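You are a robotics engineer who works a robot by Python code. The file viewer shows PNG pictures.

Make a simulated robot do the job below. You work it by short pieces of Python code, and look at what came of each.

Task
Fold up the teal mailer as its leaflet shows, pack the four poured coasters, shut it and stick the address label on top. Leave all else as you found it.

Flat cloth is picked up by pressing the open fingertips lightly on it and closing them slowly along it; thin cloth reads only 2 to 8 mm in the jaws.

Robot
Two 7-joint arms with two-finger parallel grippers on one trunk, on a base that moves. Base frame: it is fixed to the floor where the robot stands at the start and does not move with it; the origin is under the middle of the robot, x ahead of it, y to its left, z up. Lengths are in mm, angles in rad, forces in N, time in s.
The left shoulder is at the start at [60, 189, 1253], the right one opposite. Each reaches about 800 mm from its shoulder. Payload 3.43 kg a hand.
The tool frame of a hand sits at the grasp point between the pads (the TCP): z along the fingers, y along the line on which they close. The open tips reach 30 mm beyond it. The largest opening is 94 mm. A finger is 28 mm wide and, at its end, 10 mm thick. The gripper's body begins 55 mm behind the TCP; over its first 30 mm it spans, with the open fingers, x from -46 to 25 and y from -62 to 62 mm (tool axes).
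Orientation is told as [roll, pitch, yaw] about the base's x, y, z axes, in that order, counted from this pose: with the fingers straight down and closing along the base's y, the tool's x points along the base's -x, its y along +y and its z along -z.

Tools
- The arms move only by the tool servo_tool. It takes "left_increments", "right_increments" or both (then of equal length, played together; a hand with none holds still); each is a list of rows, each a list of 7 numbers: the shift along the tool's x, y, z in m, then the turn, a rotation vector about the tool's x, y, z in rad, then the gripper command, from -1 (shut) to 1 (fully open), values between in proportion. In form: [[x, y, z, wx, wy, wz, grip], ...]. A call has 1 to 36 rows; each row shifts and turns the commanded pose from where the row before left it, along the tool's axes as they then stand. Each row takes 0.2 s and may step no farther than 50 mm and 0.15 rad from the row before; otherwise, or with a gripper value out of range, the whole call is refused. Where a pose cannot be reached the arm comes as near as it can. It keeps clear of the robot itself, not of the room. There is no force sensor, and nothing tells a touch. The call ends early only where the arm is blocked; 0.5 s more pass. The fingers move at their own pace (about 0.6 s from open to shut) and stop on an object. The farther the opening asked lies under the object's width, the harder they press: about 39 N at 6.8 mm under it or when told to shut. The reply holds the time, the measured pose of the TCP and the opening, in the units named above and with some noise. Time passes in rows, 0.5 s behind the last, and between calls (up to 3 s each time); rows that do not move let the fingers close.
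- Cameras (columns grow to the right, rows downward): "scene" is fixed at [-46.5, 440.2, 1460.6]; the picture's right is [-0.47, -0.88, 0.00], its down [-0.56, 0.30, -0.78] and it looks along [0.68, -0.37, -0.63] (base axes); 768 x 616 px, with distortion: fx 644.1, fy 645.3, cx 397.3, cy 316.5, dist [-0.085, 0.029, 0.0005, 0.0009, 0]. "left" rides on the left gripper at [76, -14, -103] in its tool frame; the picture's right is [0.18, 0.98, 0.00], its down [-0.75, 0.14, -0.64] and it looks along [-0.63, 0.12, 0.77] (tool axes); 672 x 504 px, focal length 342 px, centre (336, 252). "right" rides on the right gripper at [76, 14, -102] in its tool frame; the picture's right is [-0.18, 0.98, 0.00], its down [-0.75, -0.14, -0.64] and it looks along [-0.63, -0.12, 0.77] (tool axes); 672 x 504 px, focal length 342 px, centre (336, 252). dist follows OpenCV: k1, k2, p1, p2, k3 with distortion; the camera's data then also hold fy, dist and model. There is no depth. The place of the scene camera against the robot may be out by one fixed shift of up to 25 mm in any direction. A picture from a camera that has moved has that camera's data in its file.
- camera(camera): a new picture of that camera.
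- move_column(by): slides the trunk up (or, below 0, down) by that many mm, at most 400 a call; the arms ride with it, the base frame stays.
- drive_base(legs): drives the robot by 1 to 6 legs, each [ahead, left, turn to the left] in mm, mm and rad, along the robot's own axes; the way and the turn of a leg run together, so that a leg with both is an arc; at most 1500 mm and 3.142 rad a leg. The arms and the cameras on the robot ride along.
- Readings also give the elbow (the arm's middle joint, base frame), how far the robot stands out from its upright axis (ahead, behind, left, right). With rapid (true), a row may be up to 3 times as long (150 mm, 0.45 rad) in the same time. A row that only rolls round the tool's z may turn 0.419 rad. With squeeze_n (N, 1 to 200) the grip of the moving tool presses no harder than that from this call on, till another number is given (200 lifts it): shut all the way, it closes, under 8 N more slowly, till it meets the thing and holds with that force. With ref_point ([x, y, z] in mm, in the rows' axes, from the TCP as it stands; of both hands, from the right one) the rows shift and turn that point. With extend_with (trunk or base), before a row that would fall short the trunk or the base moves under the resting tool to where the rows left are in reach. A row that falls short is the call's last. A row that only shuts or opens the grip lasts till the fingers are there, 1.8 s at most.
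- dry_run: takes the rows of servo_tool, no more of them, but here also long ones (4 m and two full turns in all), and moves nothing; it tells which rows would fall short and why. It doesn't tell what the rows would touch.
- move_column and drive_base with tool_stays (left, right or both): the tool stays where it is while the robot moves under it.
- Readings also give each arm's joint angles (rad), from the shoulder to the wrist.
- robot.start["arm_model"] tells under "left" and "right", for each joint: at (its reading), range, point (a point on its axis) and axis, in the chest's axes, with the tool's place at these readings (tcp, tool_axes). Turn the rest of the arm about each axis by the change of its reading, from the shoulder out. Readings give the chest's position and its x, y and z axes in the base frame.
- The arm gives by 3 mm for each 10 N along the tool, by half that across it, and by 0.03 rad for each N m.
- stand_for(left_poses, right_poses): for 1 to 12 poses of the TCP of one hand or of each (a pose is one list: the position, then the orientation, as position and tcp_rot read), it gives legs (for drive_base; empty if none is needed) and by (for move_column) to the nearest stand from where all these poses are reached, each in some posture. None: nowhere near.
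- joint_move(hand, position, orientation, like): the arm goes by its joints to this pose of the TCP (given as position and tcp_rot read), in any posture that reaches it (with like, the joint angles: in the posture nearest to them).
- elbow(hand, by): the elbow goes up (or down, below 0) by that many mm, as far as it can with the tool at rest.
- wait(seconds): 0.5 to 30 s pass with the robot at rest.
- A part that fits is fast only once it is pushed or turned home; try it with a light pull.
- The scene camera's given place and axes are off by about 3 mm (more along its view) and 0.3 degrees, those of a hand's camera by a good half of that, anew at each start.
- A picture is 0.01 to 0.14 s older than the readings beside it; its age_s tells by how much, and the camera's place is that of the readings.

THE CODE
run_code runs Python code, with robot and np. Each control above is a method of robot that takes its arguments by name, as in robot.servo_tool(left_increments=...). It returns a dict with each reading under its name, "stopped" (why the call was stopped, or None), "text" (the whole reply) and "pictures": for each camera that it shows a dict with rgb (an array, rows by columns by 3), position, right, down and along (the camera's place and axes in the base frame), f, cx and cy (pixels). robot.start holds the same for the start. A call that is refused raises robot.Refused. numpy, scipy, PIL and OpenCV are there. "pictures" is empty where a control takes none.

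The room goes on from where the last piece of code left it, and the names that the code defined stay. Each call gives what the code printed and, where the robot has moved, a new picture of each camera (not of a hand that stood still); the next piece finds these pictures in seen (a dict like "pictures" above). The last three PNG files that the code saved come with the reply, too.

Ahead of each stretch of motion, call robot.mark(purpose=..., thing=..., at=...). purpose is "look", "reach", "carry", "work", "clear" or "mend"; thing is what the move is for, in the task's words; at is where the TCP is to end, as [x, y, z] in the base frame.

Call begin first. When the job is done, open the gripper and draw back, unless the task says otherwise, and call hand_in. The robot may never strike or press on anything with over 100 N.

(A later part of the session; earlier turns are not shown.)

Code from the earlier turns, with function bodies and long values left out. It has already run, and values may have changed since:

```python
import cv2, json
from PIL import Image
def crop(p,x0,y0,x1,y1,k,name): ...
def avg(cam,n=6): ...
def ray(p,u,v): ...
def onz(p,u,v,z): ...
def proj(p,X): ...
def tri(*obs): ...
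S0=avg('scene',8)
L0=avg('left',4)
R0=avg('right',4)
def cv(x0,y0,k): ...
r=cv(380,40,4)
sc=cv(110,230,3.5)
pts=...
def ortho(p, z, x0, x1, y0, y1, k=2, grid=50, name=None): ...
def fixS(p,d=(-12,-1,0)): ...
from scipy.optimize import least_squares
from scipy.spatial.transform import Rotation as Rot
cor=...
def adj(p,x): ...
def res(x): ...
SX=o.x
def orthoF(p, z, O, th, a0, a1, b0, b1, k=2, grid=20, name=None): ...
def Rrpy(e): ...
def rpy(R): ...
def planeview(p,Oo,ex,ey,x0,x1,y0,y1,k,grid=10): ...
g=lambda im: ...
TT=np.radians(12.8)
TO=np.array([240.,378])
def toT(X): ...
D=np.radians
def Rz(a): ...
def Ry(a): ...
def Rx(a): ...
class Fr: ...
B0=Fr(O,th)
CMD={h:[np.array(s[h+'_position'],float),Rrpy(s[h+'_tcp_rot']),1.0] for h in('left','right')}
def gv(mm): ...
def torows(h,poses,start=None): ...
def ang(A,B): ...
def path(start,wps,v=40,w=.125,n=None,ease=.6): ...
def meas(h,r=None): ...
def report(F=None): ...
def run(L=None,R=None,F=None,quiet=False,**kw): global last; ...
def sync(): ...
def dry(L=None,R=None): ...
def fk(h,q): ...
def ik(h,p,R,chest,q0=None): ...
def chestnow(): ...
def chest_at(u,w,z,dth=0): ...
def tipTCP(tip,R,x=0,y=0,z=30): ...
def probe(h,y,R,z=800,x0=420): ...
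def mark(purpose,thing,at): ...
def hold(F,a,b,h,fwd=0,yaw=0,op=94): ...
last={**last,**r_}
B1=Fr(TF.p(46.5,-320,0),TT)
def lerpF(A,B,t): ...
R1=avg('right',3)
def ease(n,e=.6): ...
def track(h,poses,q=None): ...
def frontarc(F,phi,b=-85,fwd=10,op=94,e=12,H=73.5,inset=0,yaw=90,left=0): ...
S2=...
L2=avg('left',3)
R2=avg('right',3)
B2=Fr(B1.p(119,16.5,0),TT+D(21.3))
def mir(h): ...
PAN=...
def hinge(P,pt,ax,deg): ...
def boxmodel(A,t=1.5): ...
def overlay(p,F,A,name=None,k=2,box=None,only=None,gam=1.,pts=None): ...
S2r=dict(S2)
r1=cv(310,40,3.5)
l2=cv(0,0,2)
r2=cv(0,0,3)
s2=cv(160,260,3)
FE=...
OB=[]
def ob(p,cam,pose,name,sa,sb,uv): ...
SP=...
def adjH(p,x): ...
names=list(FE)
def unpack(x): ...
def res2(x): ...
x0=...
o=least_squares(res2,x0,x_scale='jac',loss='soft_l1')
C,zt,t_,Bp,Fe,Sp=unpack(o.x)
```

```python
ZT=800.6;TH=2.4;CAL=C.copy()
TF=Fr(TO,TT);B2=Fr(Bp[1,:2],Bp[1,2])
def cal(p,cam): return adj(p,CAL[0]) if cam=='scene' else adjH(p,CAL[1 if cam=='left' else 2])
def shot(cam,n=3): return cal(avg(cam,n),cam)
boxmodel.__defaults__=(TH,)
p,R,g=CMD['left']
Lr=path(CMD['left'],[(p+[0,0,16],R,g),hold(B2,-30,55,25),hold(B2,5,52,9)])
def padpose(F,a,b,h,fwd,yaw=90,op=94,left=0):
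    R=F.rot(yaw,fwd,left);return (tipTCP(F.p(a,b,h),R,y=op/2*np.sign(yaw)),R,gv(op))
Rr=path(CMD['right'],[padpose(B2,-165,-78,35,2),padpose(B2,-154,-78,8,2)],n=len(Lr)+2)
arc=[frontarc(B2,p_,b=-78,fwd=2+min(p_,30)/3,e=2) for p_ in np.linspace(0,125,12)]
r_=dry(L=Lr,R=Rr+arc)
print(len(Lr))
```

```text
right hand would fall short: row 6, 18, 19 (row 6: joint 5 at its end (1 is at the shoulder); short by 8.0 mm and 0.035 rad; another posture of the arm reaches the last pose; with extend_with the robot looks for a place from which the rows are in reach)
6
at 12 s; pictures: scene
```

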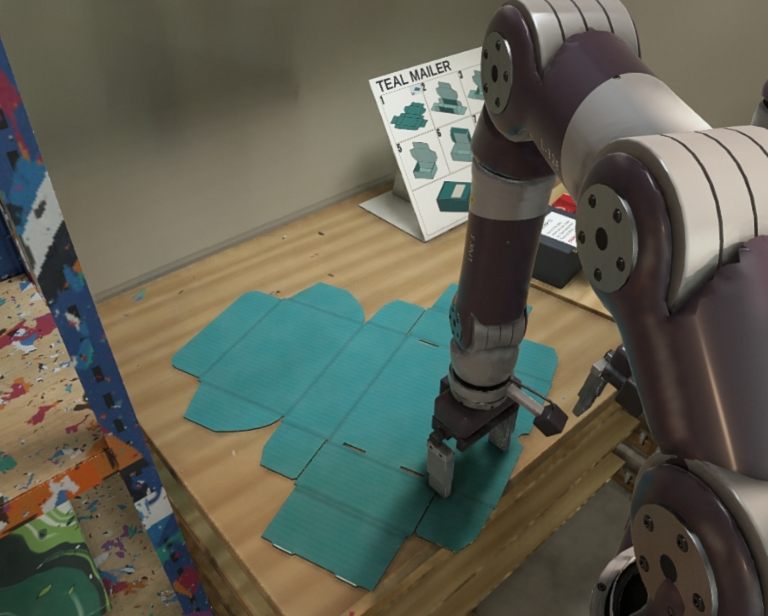

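```python
for lf in(-6,-10,-14):
    Rr=path(CMD['right'],[padpose(B2,-215,-45,42,4,yaw=76,left=lf),padpose(B2,-168,-74,30,0,yaw=87,left=lf*.5),padpose(B2,-154,-78,8,2)],n=11)
    print(lf,B2.inv(CMD['right'][0]));dry(L=Lr,R=Rr+arc);print(np.round(track('right',Rr)[:,4:],2).tolist())
```

```text
-6 [-258.    -5.9   79. ]
every row is in reach
[[-2.83, 0.04, 1.69, 0.0], [-2.79, 0.07, 1.59, 0.0], [-2.69, 0.09, 1.44, 0.0], [-2.57, 0.11, 1.27, 0.0], [-2.39, 0.12, 1.04, 0.0], [-2.12, 0.1, 0.71, 0.0], [-1.39, 0.07, -0.11, 0.01], [-0.56, 0.11, -1.02, 0.01], [-0.27, 0.16, -1.38, 0.0], [-0.06, 0.13, -1.65, 0.0], [0.09, 0.12, -1.82, 0.0]]
-10 [-258.    -5.9   79. ]
every row is in reach
[[-2.83, 0.07, 1.7, 0.0], [-2.72, 0.11, 1.54, 0.0], [-2.55, 0.15, 1.33, 0.0], [-2.36, 0.17, 1.09, 0.0], [-2.09, 0.18, 0.78, 0.0], [-1.8, 0.15, 0.42, 0.0], [-1.29, 0.13, -0.2, 0.01], [-0.72, 0.14, -0.86, 0.0], [-0.39, 0.16, -1.26, 0.0], [-0.1, 0.13, -1.61, 0.0], [0.09, 0.12, -1.82, 0.0]]
-14 [-258.    -5.9   79. ]
every row is in reach
[[-2.82, 0.09, 1.7, 0.0], [-2.65, 0.15, 1.49, 0.0], [-2.43, 0.19, 1.24, 0.0], [-2.17, 0.22, 0.95, 0.0], [-1.87, 0.24, 0.61, 0.0], [-1.64, 0.21, 0.28, 0.0], [-1.27, 0.17, -0.21, 0.0], [-0.81, 0.18, -0.77, 0.0], [-0.48, 0.16, -1.17, 0.0], [-0.14, 0.13, -1.57, 0.0], [0.09, 0.12, -1.82, 0.0]]
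at 12 s; pictures: scene
```

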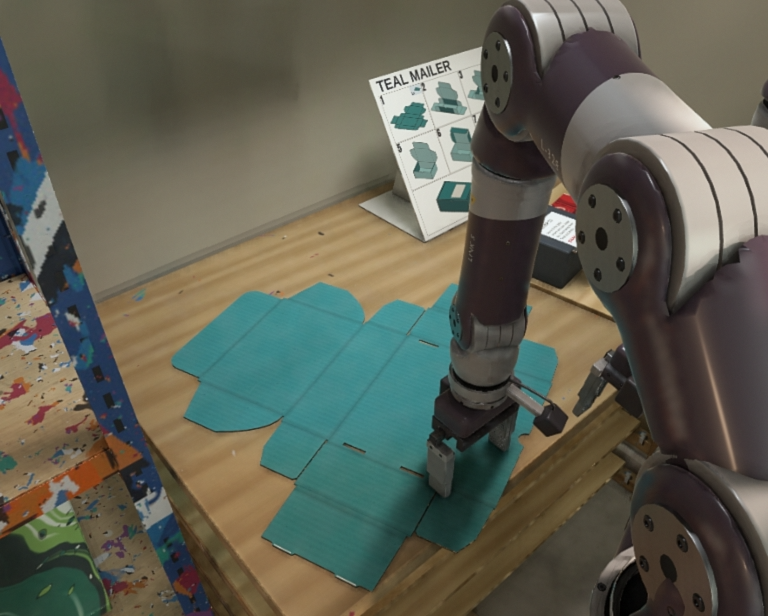

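```python
lf=-10
Rr=path(CMD['right'],[padpose(B2,-215,-45,42,4,yaw=76,left=lf),padpose(B2,-168,-74,30,0,yaw=87,left=lf*.5),padpose(B2,-154,-78,8,2)],n=11)
Lr=path(CMD['left'],[(p+[0,0,16],R,g),hold(B2,-30,55,25),hold(B2,5,52,11)],n=9)
mark('reach','front wall of the teal mailer',Rr[-1][0])
r_=run(L=Lr,R=Rr,F=B2);print(r_['text'])
R3=shot('right');L3=shot('left')
overlay(R3,B2,{},'a.png',2,gam=.8);overlay(L3,B2,{},'b.png',2,gam=.8);
```

```text
left at [ 2.9 50.7 38. ] err [-2.1 -1.3 -3. ] rot err mrad [-1.  -2.   1.7] open 94.1 q [-0.31, 0.99, 0.21, 1.55, -0.0, 0.39, 0.7]
right at [-105.5  -78.4   39. ] err [ 2.6 -0.4 -0.6] rot err mrad [-1.   1.9 -5.1] open 94.0 q [-0.24, 1.11, -0.21, 2.11, 0.03, 0.1, -1.74]
t: 14.9
left_position: [445.9, 160.3, 838.6]
left_tcp_rot: [-0.001, -0.002, 0.607]
left_opening: 94.1
left_joint angles: [-0.311, 0.986, 0.206, 1.553, -0.005, 0.393, 0.7]
left_elbow: [308.1, 173.6, 1275.3]
right_position: [430.2, -7.5, 839.6]
right_tcp_rot: [-0.033, 0.001, 2.171]
right_opening: 94.0
right_joint angles: [-0.239, 1.107, -0.209, 2.112, 0.028, 0.096, -1.737]
right_elbow: [358.5, -41.2, 1306.0]
left joints allow a turn about the tool's z of: [3.665, -2.269]
right joints allow a turn about the tool's z of: [4.712, -1.222]
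trunk travel left (down, up): [-736.0, 254.0]
robot x, y, heading: [-2.7, -1.0, 0.221]
stands out: [521.0, 259.0, 271.0, 268.0]
chest position: [3.7, 0.8, 1167.2]
chest axes: [[0.9753, 0.2208, -0.0022], [-0.2208, 0.9753, 0.0001], [0.0022, 0.0004, 1.0]]
at 15 s; pictures: scene, right, left, a.png, b.png
```

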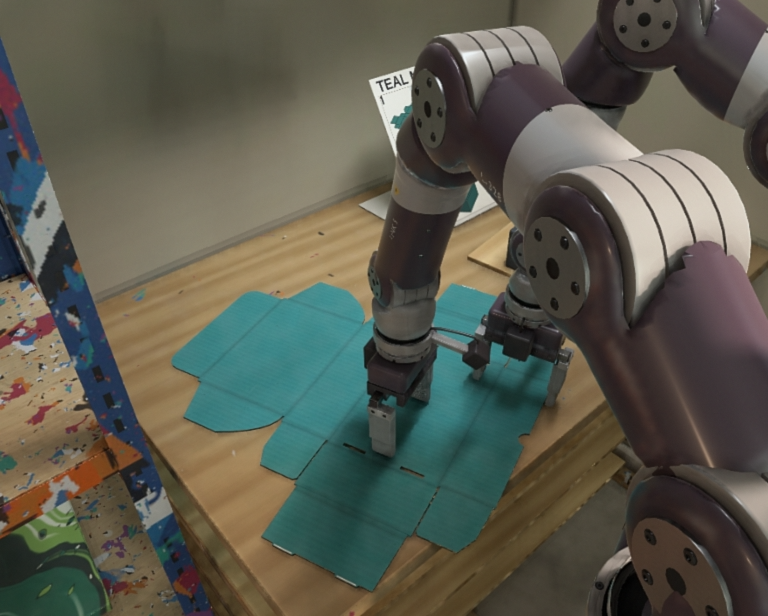

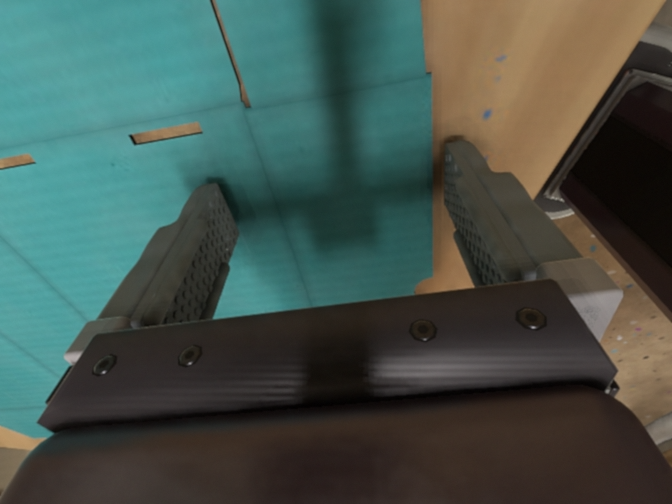

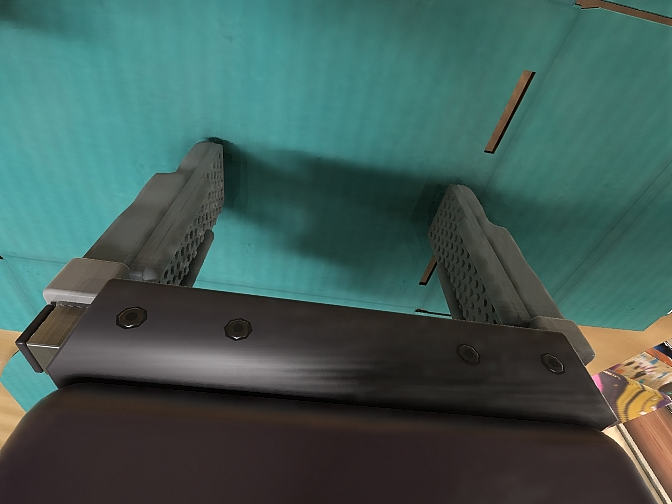

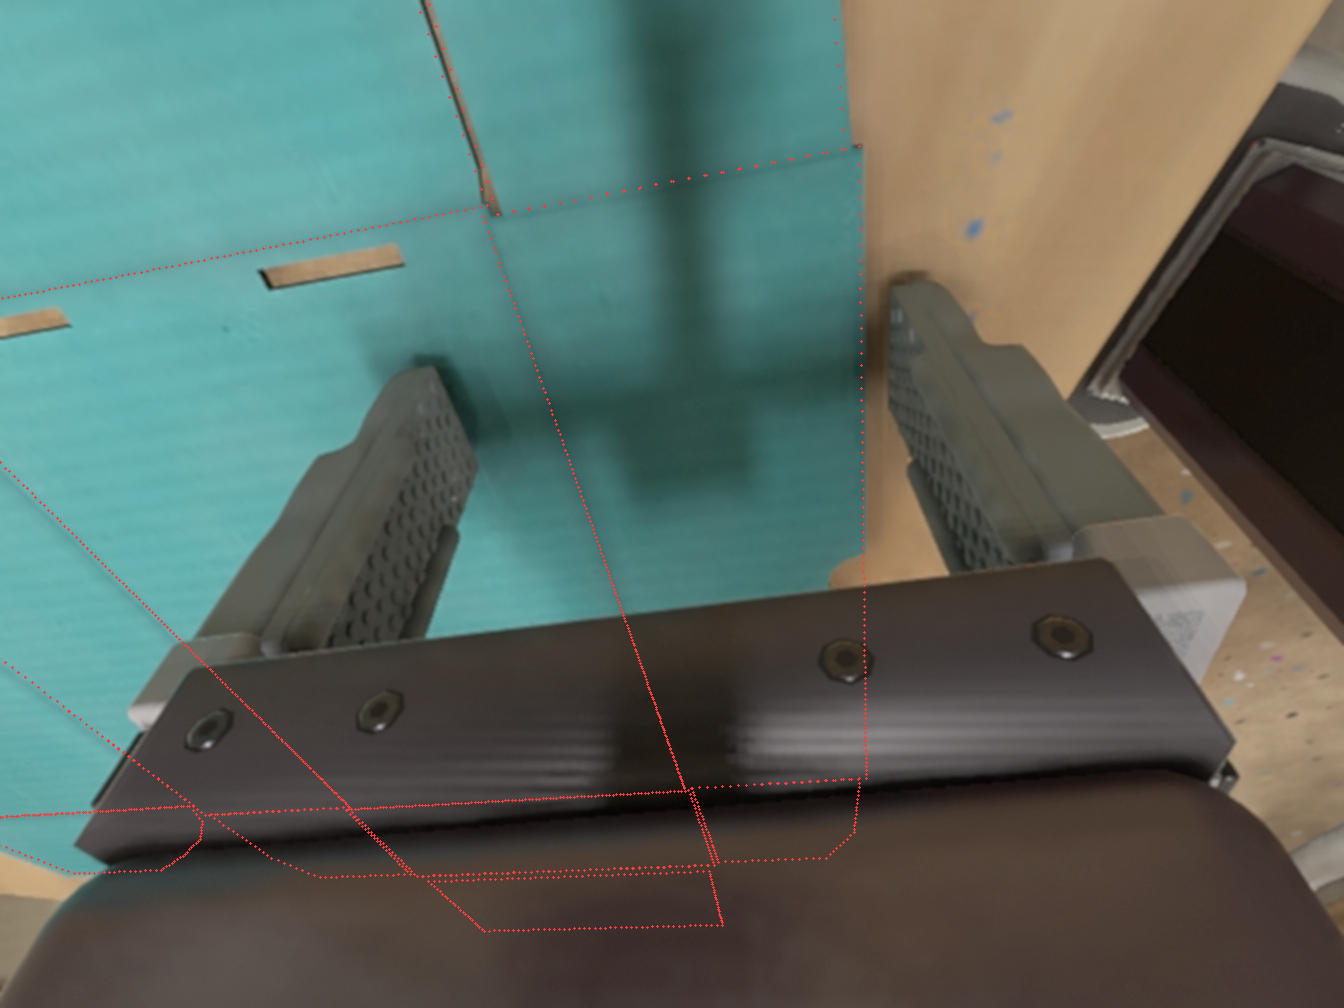

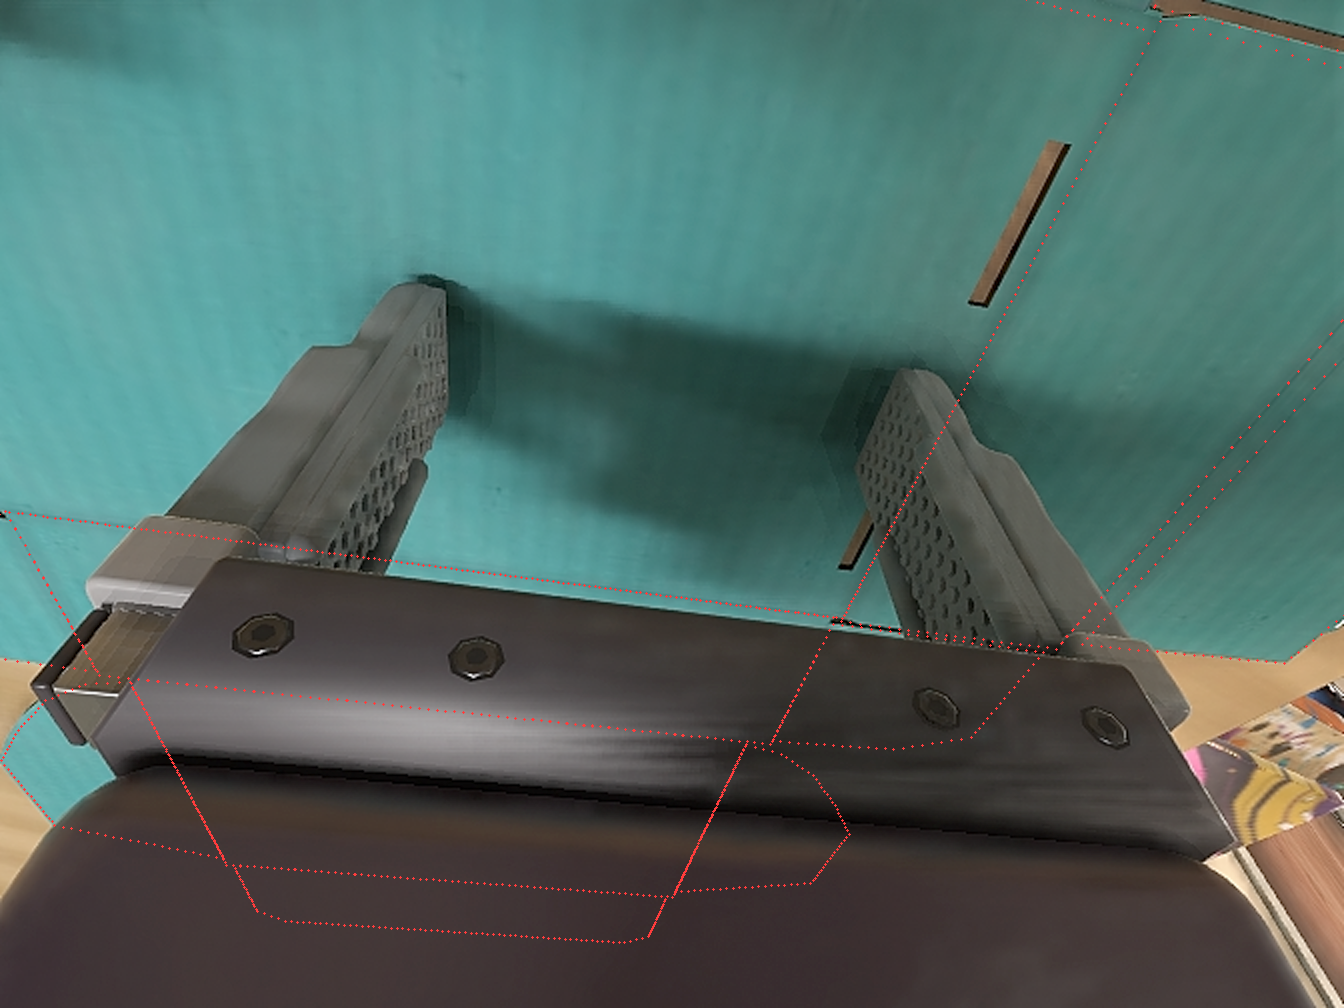

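```python
sync()
Lr=[hold(B2,5,52,h) for h in(4,0,-1.5)]
Rr=[padpose(B2,-153,-78,3,2),padpose(B2,-152,-78,.5,2),padpose(B2,-150.5,-78,.2,2),padpose(B2,-148.5,-78,.2,2),padpose(B2,-147.2,-78,.2,2)]
mark('work','front wall of the teal mailer',Rr[-1][0])
run(L=Lr,R=Rr,F=B2)
R3=shot('right');overlay(R3,B2,{},'a.png',4,(340,50,560,300),gam=.8);
```

```text
left at [ 6.8 52.2 33.4] err [1.8 0.2 4.9] rot err mrad [-1.  -2.  -0.3] open 94.0 q [-0.3, 1.01, 0.21, 1.53, -0.0, 0.39, 0.69]
right at [-104.3  -77.    33.7] err [-3.   1.   1.9] rot err mrad [-1.   2.9  3.9] open 94.0 q [-0.24, 1.13, -0.21, 2.08, 0.03, 0.1, -1.75]
at 16 s; pictures: scene, right, left, a.png
```

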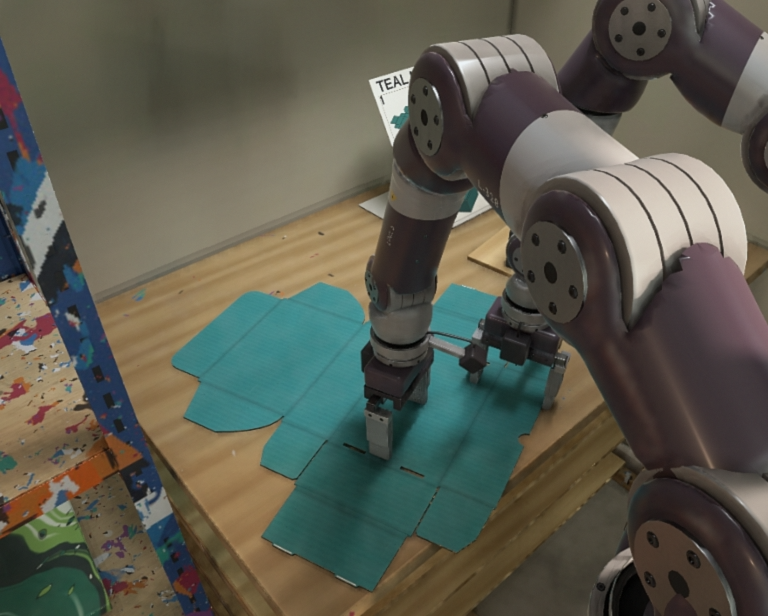

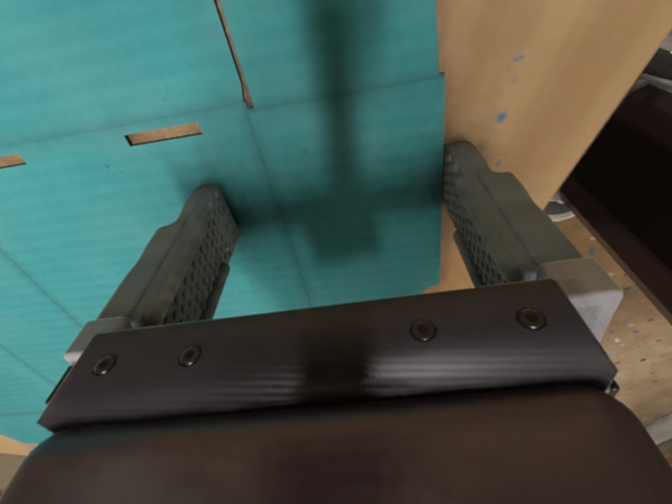

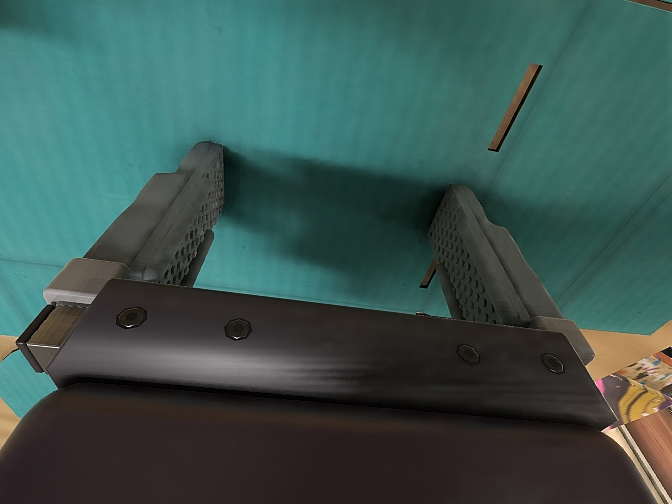

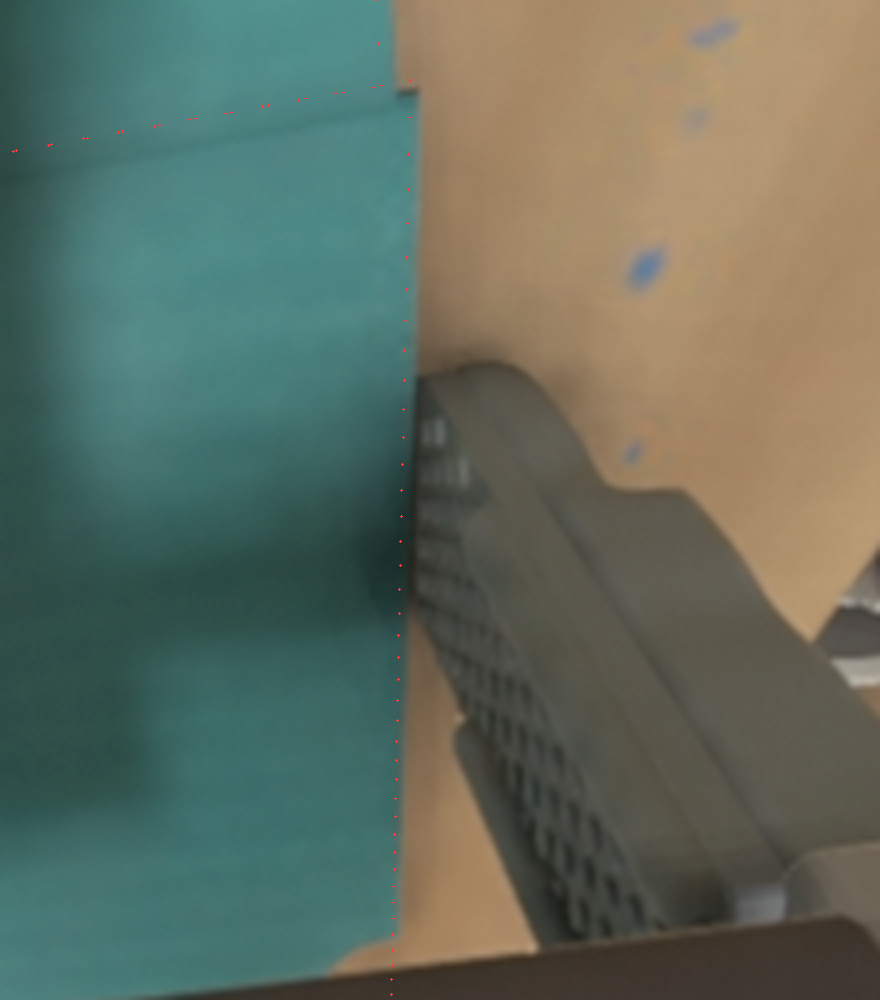

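```python
def camposes(h,n=6):
    return np.array([robot.camera(camera=h)['pictures'][h]['position'] for i in range(n)])
print(camposes('right'));print(camposes('left'))
print(last['chest position'],last['chest axes'])
L3=shot('left')
for h,p_ in(('left',L3),('right',R3)):
    p,R=meas(h);print(h,R.T@(np.array(p_['position'])-p))
orthoF(R3,ZT+TH,B2.o,B2.th,-190,-10,-150,-30,7,grid=10,name='a.png');
print(robot.camera(camera='right'))
```

```text
[[458.7 -76.3 935.5]
 [458.7 -76.3 935.5]
 [458.7 -76.3 935.5]
 [458.7 -76.3 935.5]
 [458.7 -76.3 935.5]
 [458.7 -76.3 935.5]]
[[392.3 108.7 937. ]
 [392.3 108.7 937. ]
 [392.3 108.7 937. ]
 [392.3 108.7 937. ]
 [392.3 108.7 937. ]
 [392.3 108.7 937. ]]
[2.4, 1.1, 1166.3] [[0.9753, 0.2209, -0.0011], [-0.2209, 0.9753, 0.0], [0.0011, 0.0002, 1.0]]
left [  76.7  -14.6 -102.9]
right [  72.6   15.5 -102.8]
{'stopped': None, 'text': 'taken', 'taken': '', 'pictures': {'right': {'position': array([458.7, -76.3, 935.5]), 'right': array([-0.9, -0.4, -0. ]), 'down': array([-0.3,  0.7,  0.6]), 'along': array([-0.2,  0.6, -0.8]), 'f': 341.6, 'cx': 336.0, 'cy': 252.0, 'age_s': 0.037, 'rgb': array([[[ 92, 172, 174],
        [ 92, 173, 176],
        [ 90, 172, 175],
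        ...,
        [169, 138,  97],
        [170, 138,  98],
        [172, 139,  99]],

       [[ 93, 174, 175],
        [ 92, 174, 176],
        [ 91, 174, 175],
        ...,
        [172, 140,  99],
        [171, 139,  98],
        [172, 139,  99]],

       [[ 93, 174, 175],
        [ 93, 175, 176],
        [ 92, 174, 175],
        ...,
        [171, 140,  98],
        [172, 141,  99],
        [172, 140,  99]],

       ...,

       [[ 83,  73,  64],
        [ 79,  69,  60],
        [ 75,  65,  57],
        ...,
        [ 51,  38,  35],
        [ 53,  40,  36],
        [ 51,  38,  35]],

       [[ 79,  69,  59],
        [ 77,  67,  58],
        [ 75,  64,  56],
        ...,
        [ 52,  40,  36],
        [ 50,  38,  34],
        [ 50,  38,  34]],

       [[ 78,  68,  58],
        [ 76,  65,  57],
        [ 74,  62,  55],
        ...,
        [ 53,  40,  37],
        [ 52,  39,  35],
        [ 52,  40,  36]]], shape=(504, 672, 3), dtype=uint8)}}}
at 16 s; pictures: a.png
```

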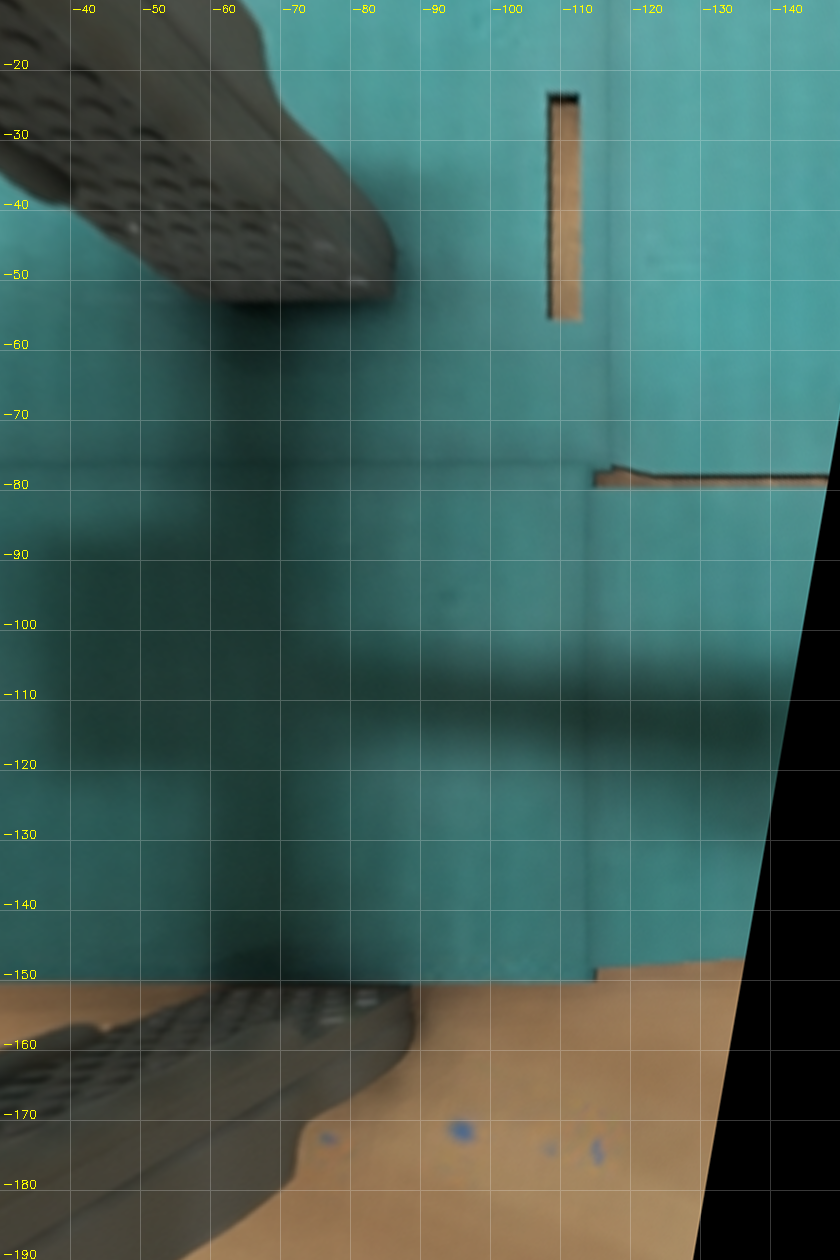

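```python
def edgepose(F,phi,fwd,inset=2.8,e=0.,b=-78,H=73.3):
    f=D(phi);t=D(fwd);r_=H-inset
    return padpose(F,-76-r_*np.cos(f)+e*np.sin(t),b,-1.0+r_*np.sin(f)-e*np.cos(t),fwd)
Rr=[padpose(B2,-147.2,-78,-1.0,2),edgepose(B2,0,2)]+[edgepose(B2,p_,2+p_*.3,inset=2.8+p_*.03) for p_ in(2,6,12,19,27,35)]
mark('work','front wall of the teal mailer',Rr[-1][0])
run(R=Rr,F=B2)
R3=shot('right');overlay(R3,B2,{'front':35},'a.png',2,gam=.8);
```

```text
left at [ 6.4 51.3 32. ] err [ 1.4 -0.7  3.5] rot err mrad [-1.  -3.  -0.3] open 94.0 q [-0.3, 1.16, -0.21, 1.79, -0.0, 0.39, 0.69]
right at [-92.7 -76.5  79.3] err [0.8 1.5 1. ] rot err mrad [ 3.  -3.8  3.9] open 94.0 q [-0.23, 0.52, 0.52, 1.86, 0.96, 0.04, -2.68]
at 18 s; pictures: scene, right, a.png
```

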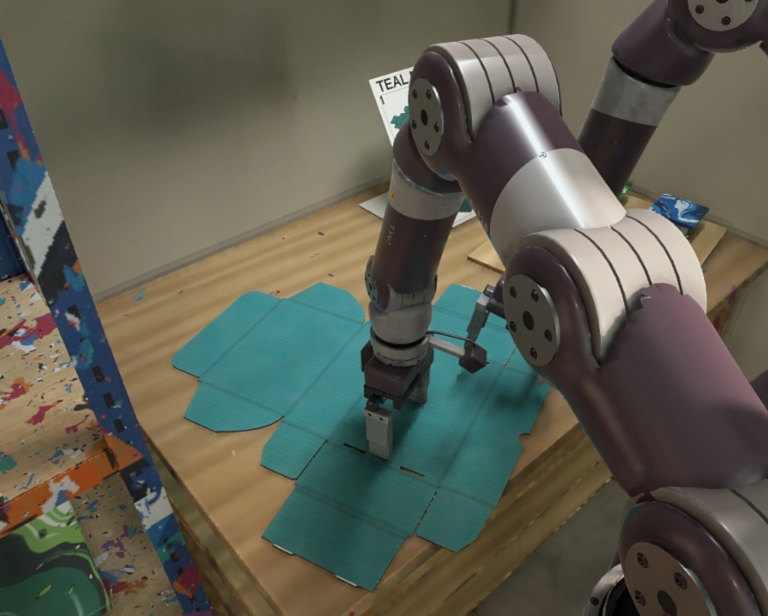

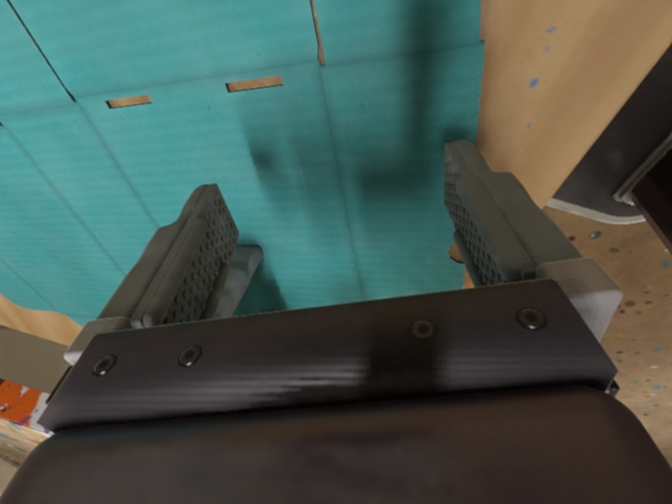

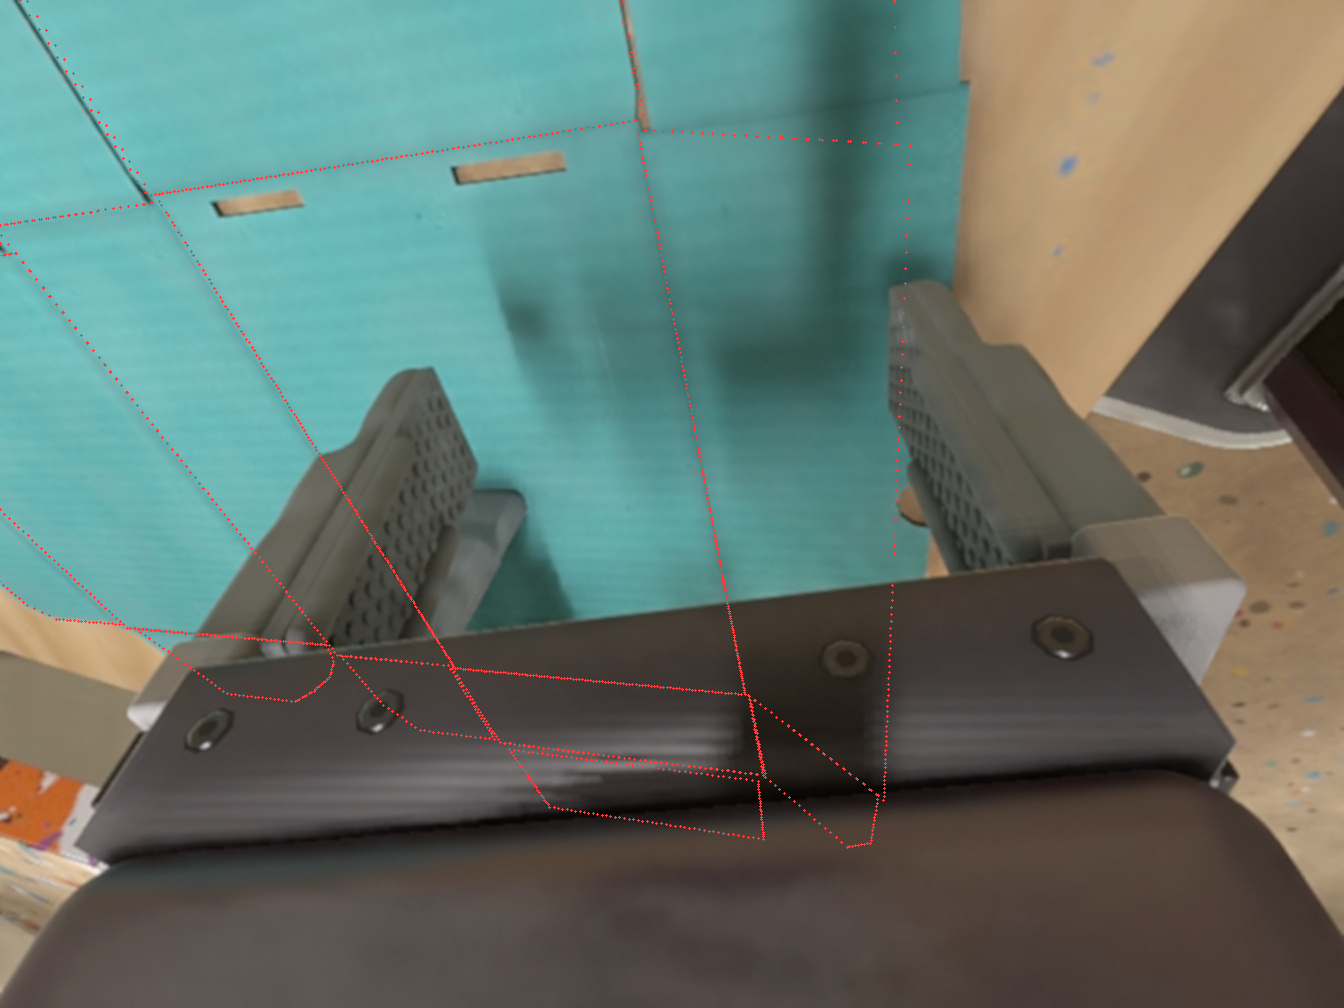

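```python
sync_r=lambda h:CMD[h].__setitem__(0,meas(h)[0])
sync_r('right')
Rr=path(CMD['right'],[padpose(B2,-152,-78,14,2),padpose(B2,-154,-78,4,2)],n=4)+[padpose(B2,-154,-78,.5,2),padpose(B2,-154,-78,-.7,2)]
mark('mend','front wall of the teal mailer',Rr[-1][0])
run(R=Rr,F=B2)
def tipat(h,F,y,x=0,z=30):
    p,R=meas(h);return F.inv(p+R@[x,y,z])
print(tipat('right',B2,47))
R3=shot('right');orthoF(R3,ZT+TH,B2.o,B2.th,-190,-10,-150,-30,7,grid=10,name='a.png');
```

```text
left at [ 6.4 51.3 32. ] err [ 1.4 -0.7  3.5] rot err mrad [-1.  -3.  -0.3] open 94.0 q [-0.3, 1.16, -0.21, 1.79, -0.0, 0.39, 0.69]
right at [-110.7  -79.3   32. ] err [-2.6 -1.3  1.1] rot err mrad [4.  2.9 1.9] open 94.0 q [-0.23, 1.06, -0.18, 2.12, 0.07, 0.11, -1.79]
[-156.7  -79.3    0.5]
at 20 s; pictures: scene, right, a.png
```

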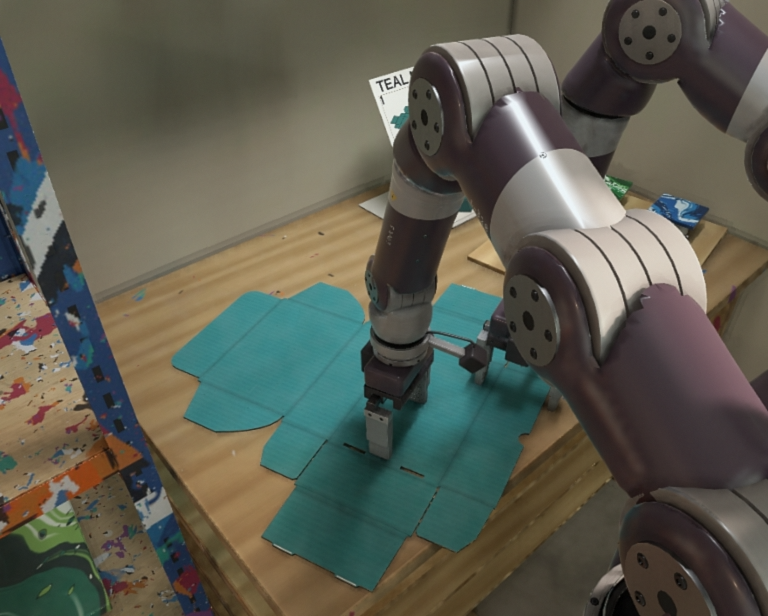

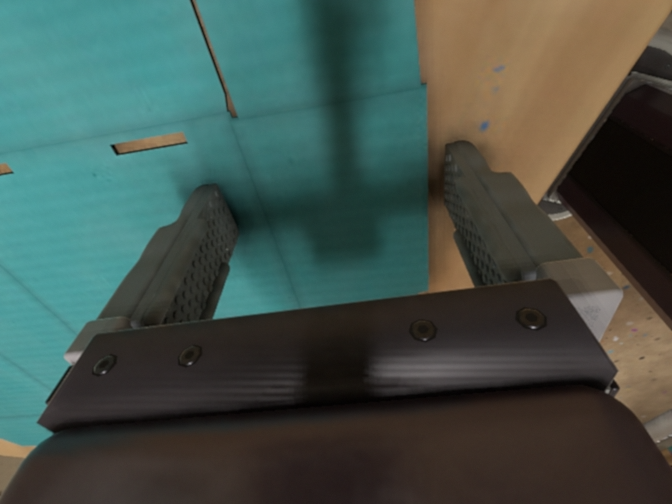

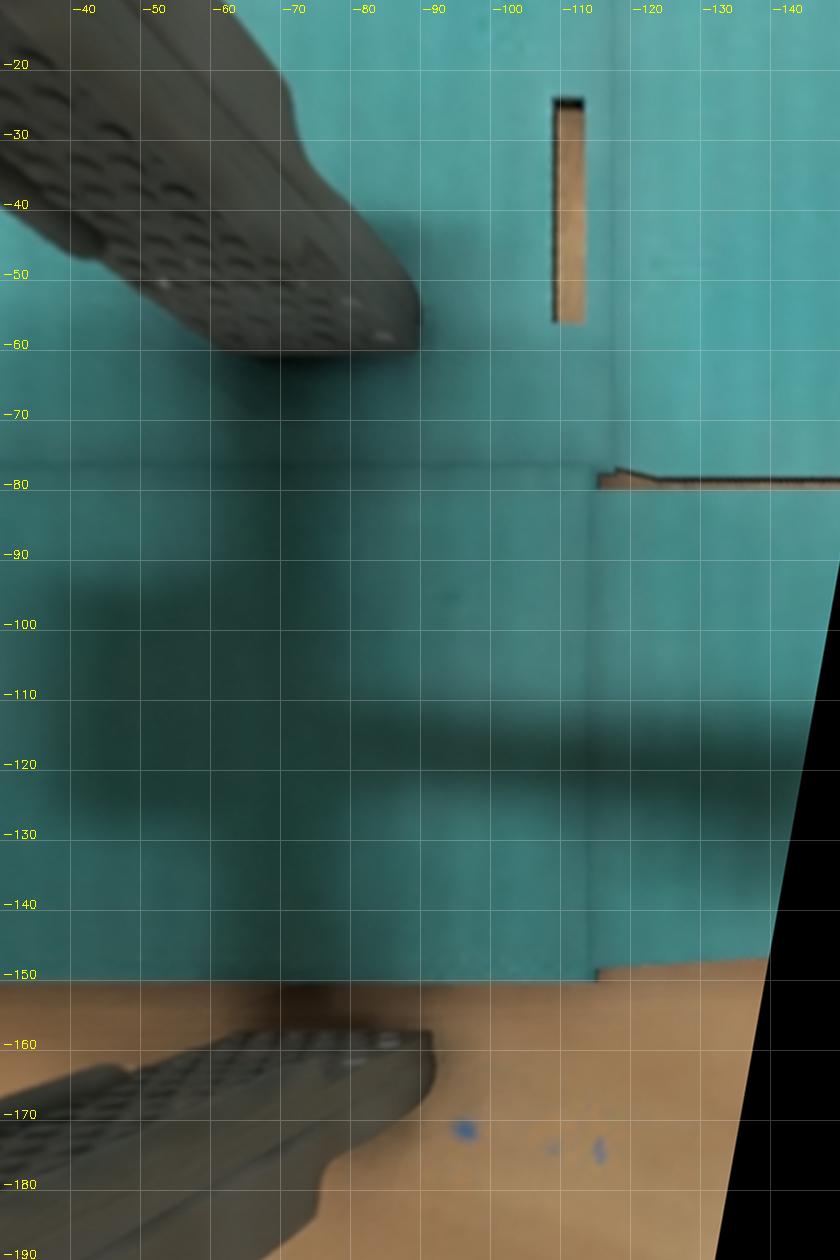

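```python
p,R,g=CMD['right']
mark('work','front wall of the teal mailer',p)
run(R=[(p,R,-1.)],F=B2,squeeze_n=7)
print(tipat('right',B2,last['right_opening']/2))
R3=shot('right');orthoF(R3,ZT+TH,B2.o,B2.th,-190,-10,-150,-30,7,grid=10,name='a.png');
```

```text
left at [ 6.4 51.4 32. ] err [ 1.4 -0.6  3.5] rot err mrad [-1.  -3.   1.7] open 94.0 q [-0.3, 1.16, -0.21, 1.79, -0.01, 0.39, 0.69]
right at [-112.7  -78.4   31. ] err [-4.6 -0.4  0.1] rot err mrad [1.  3.9 3.9] open 75.7 q [-0.23, 1.06, -0.18, 2.12, 0.06, 0.11, -1.78]
[-149.6  -78.5   -0.2]
at 25 s; pictures: scene, right, a.png
```

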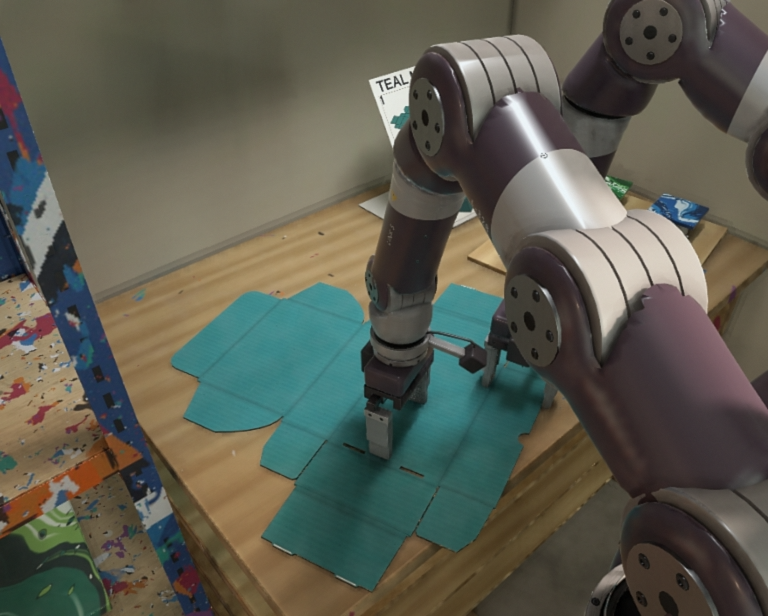

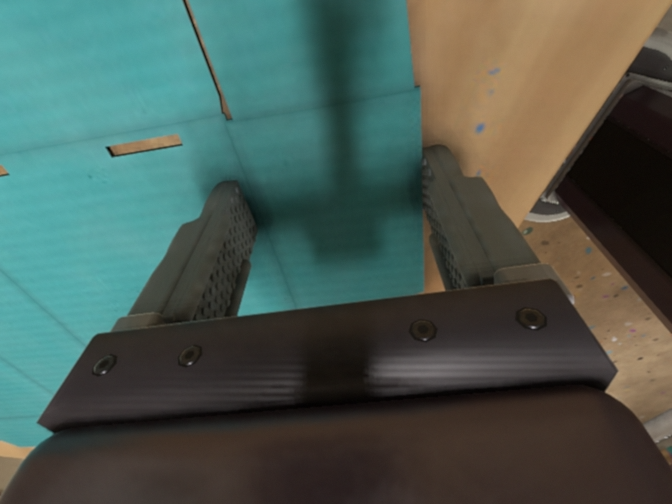

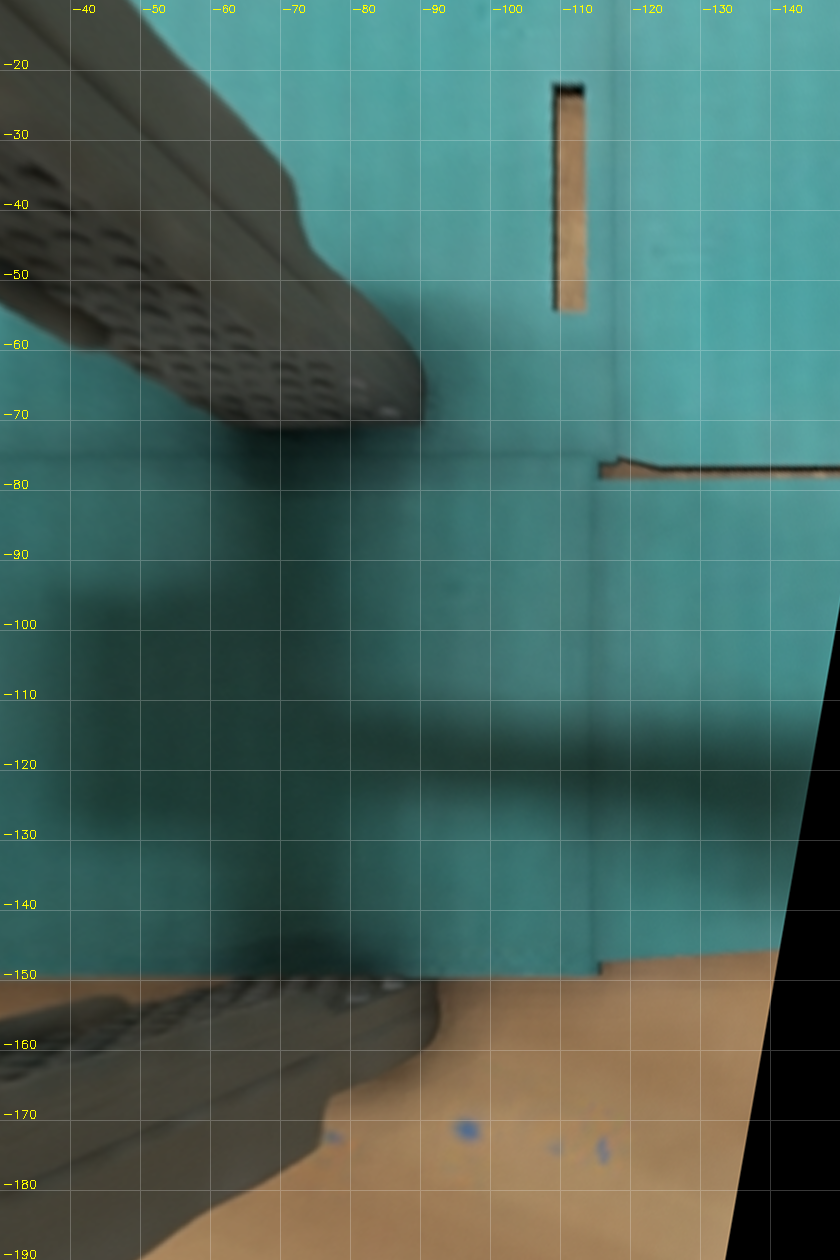

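```python
p,R,g=CMD['right'];p_seat=p.copy()
arcd=lambda phi:B2.R@np.array([73.3*(1-np.cos(D(phi))),0,73.3*np.sin(D(phi))])
Rr=[(p_seat+arcd(f),R,-1.) for f in(2,6,12,19,26,30)]
mark('work','front wall of the teal mailer',Rr[-1][0])
run(R=Rr,F=B2)
print(tipat('right',B2,last['right_opening']/2))
R3=shot('right');overlay(R3,B2,{'front':30},'a.png',2,gam=.8);
```

```text
left at [ 6.5 51.4 32. ] err [ 1.5 -0.6  3.5] rot err mrad [-1.  -3.  -0.3] open 94.0 q [-0.3, 1.16, -0.21, 1.79, -0.0, 0.39, 0.69]
right at [-101.1  -78.8   67.1] err [-2.8 -0.8 -0.5] rot err mrad [-3.  -0.1  5.9] open 56.6 q [-0.24, 0.97, -0.2, 2.13, 0.02, 0.2, -1.74]
[-128.3  -79.    36.1]
at 27 s; pictures: scene, right, a.png
```

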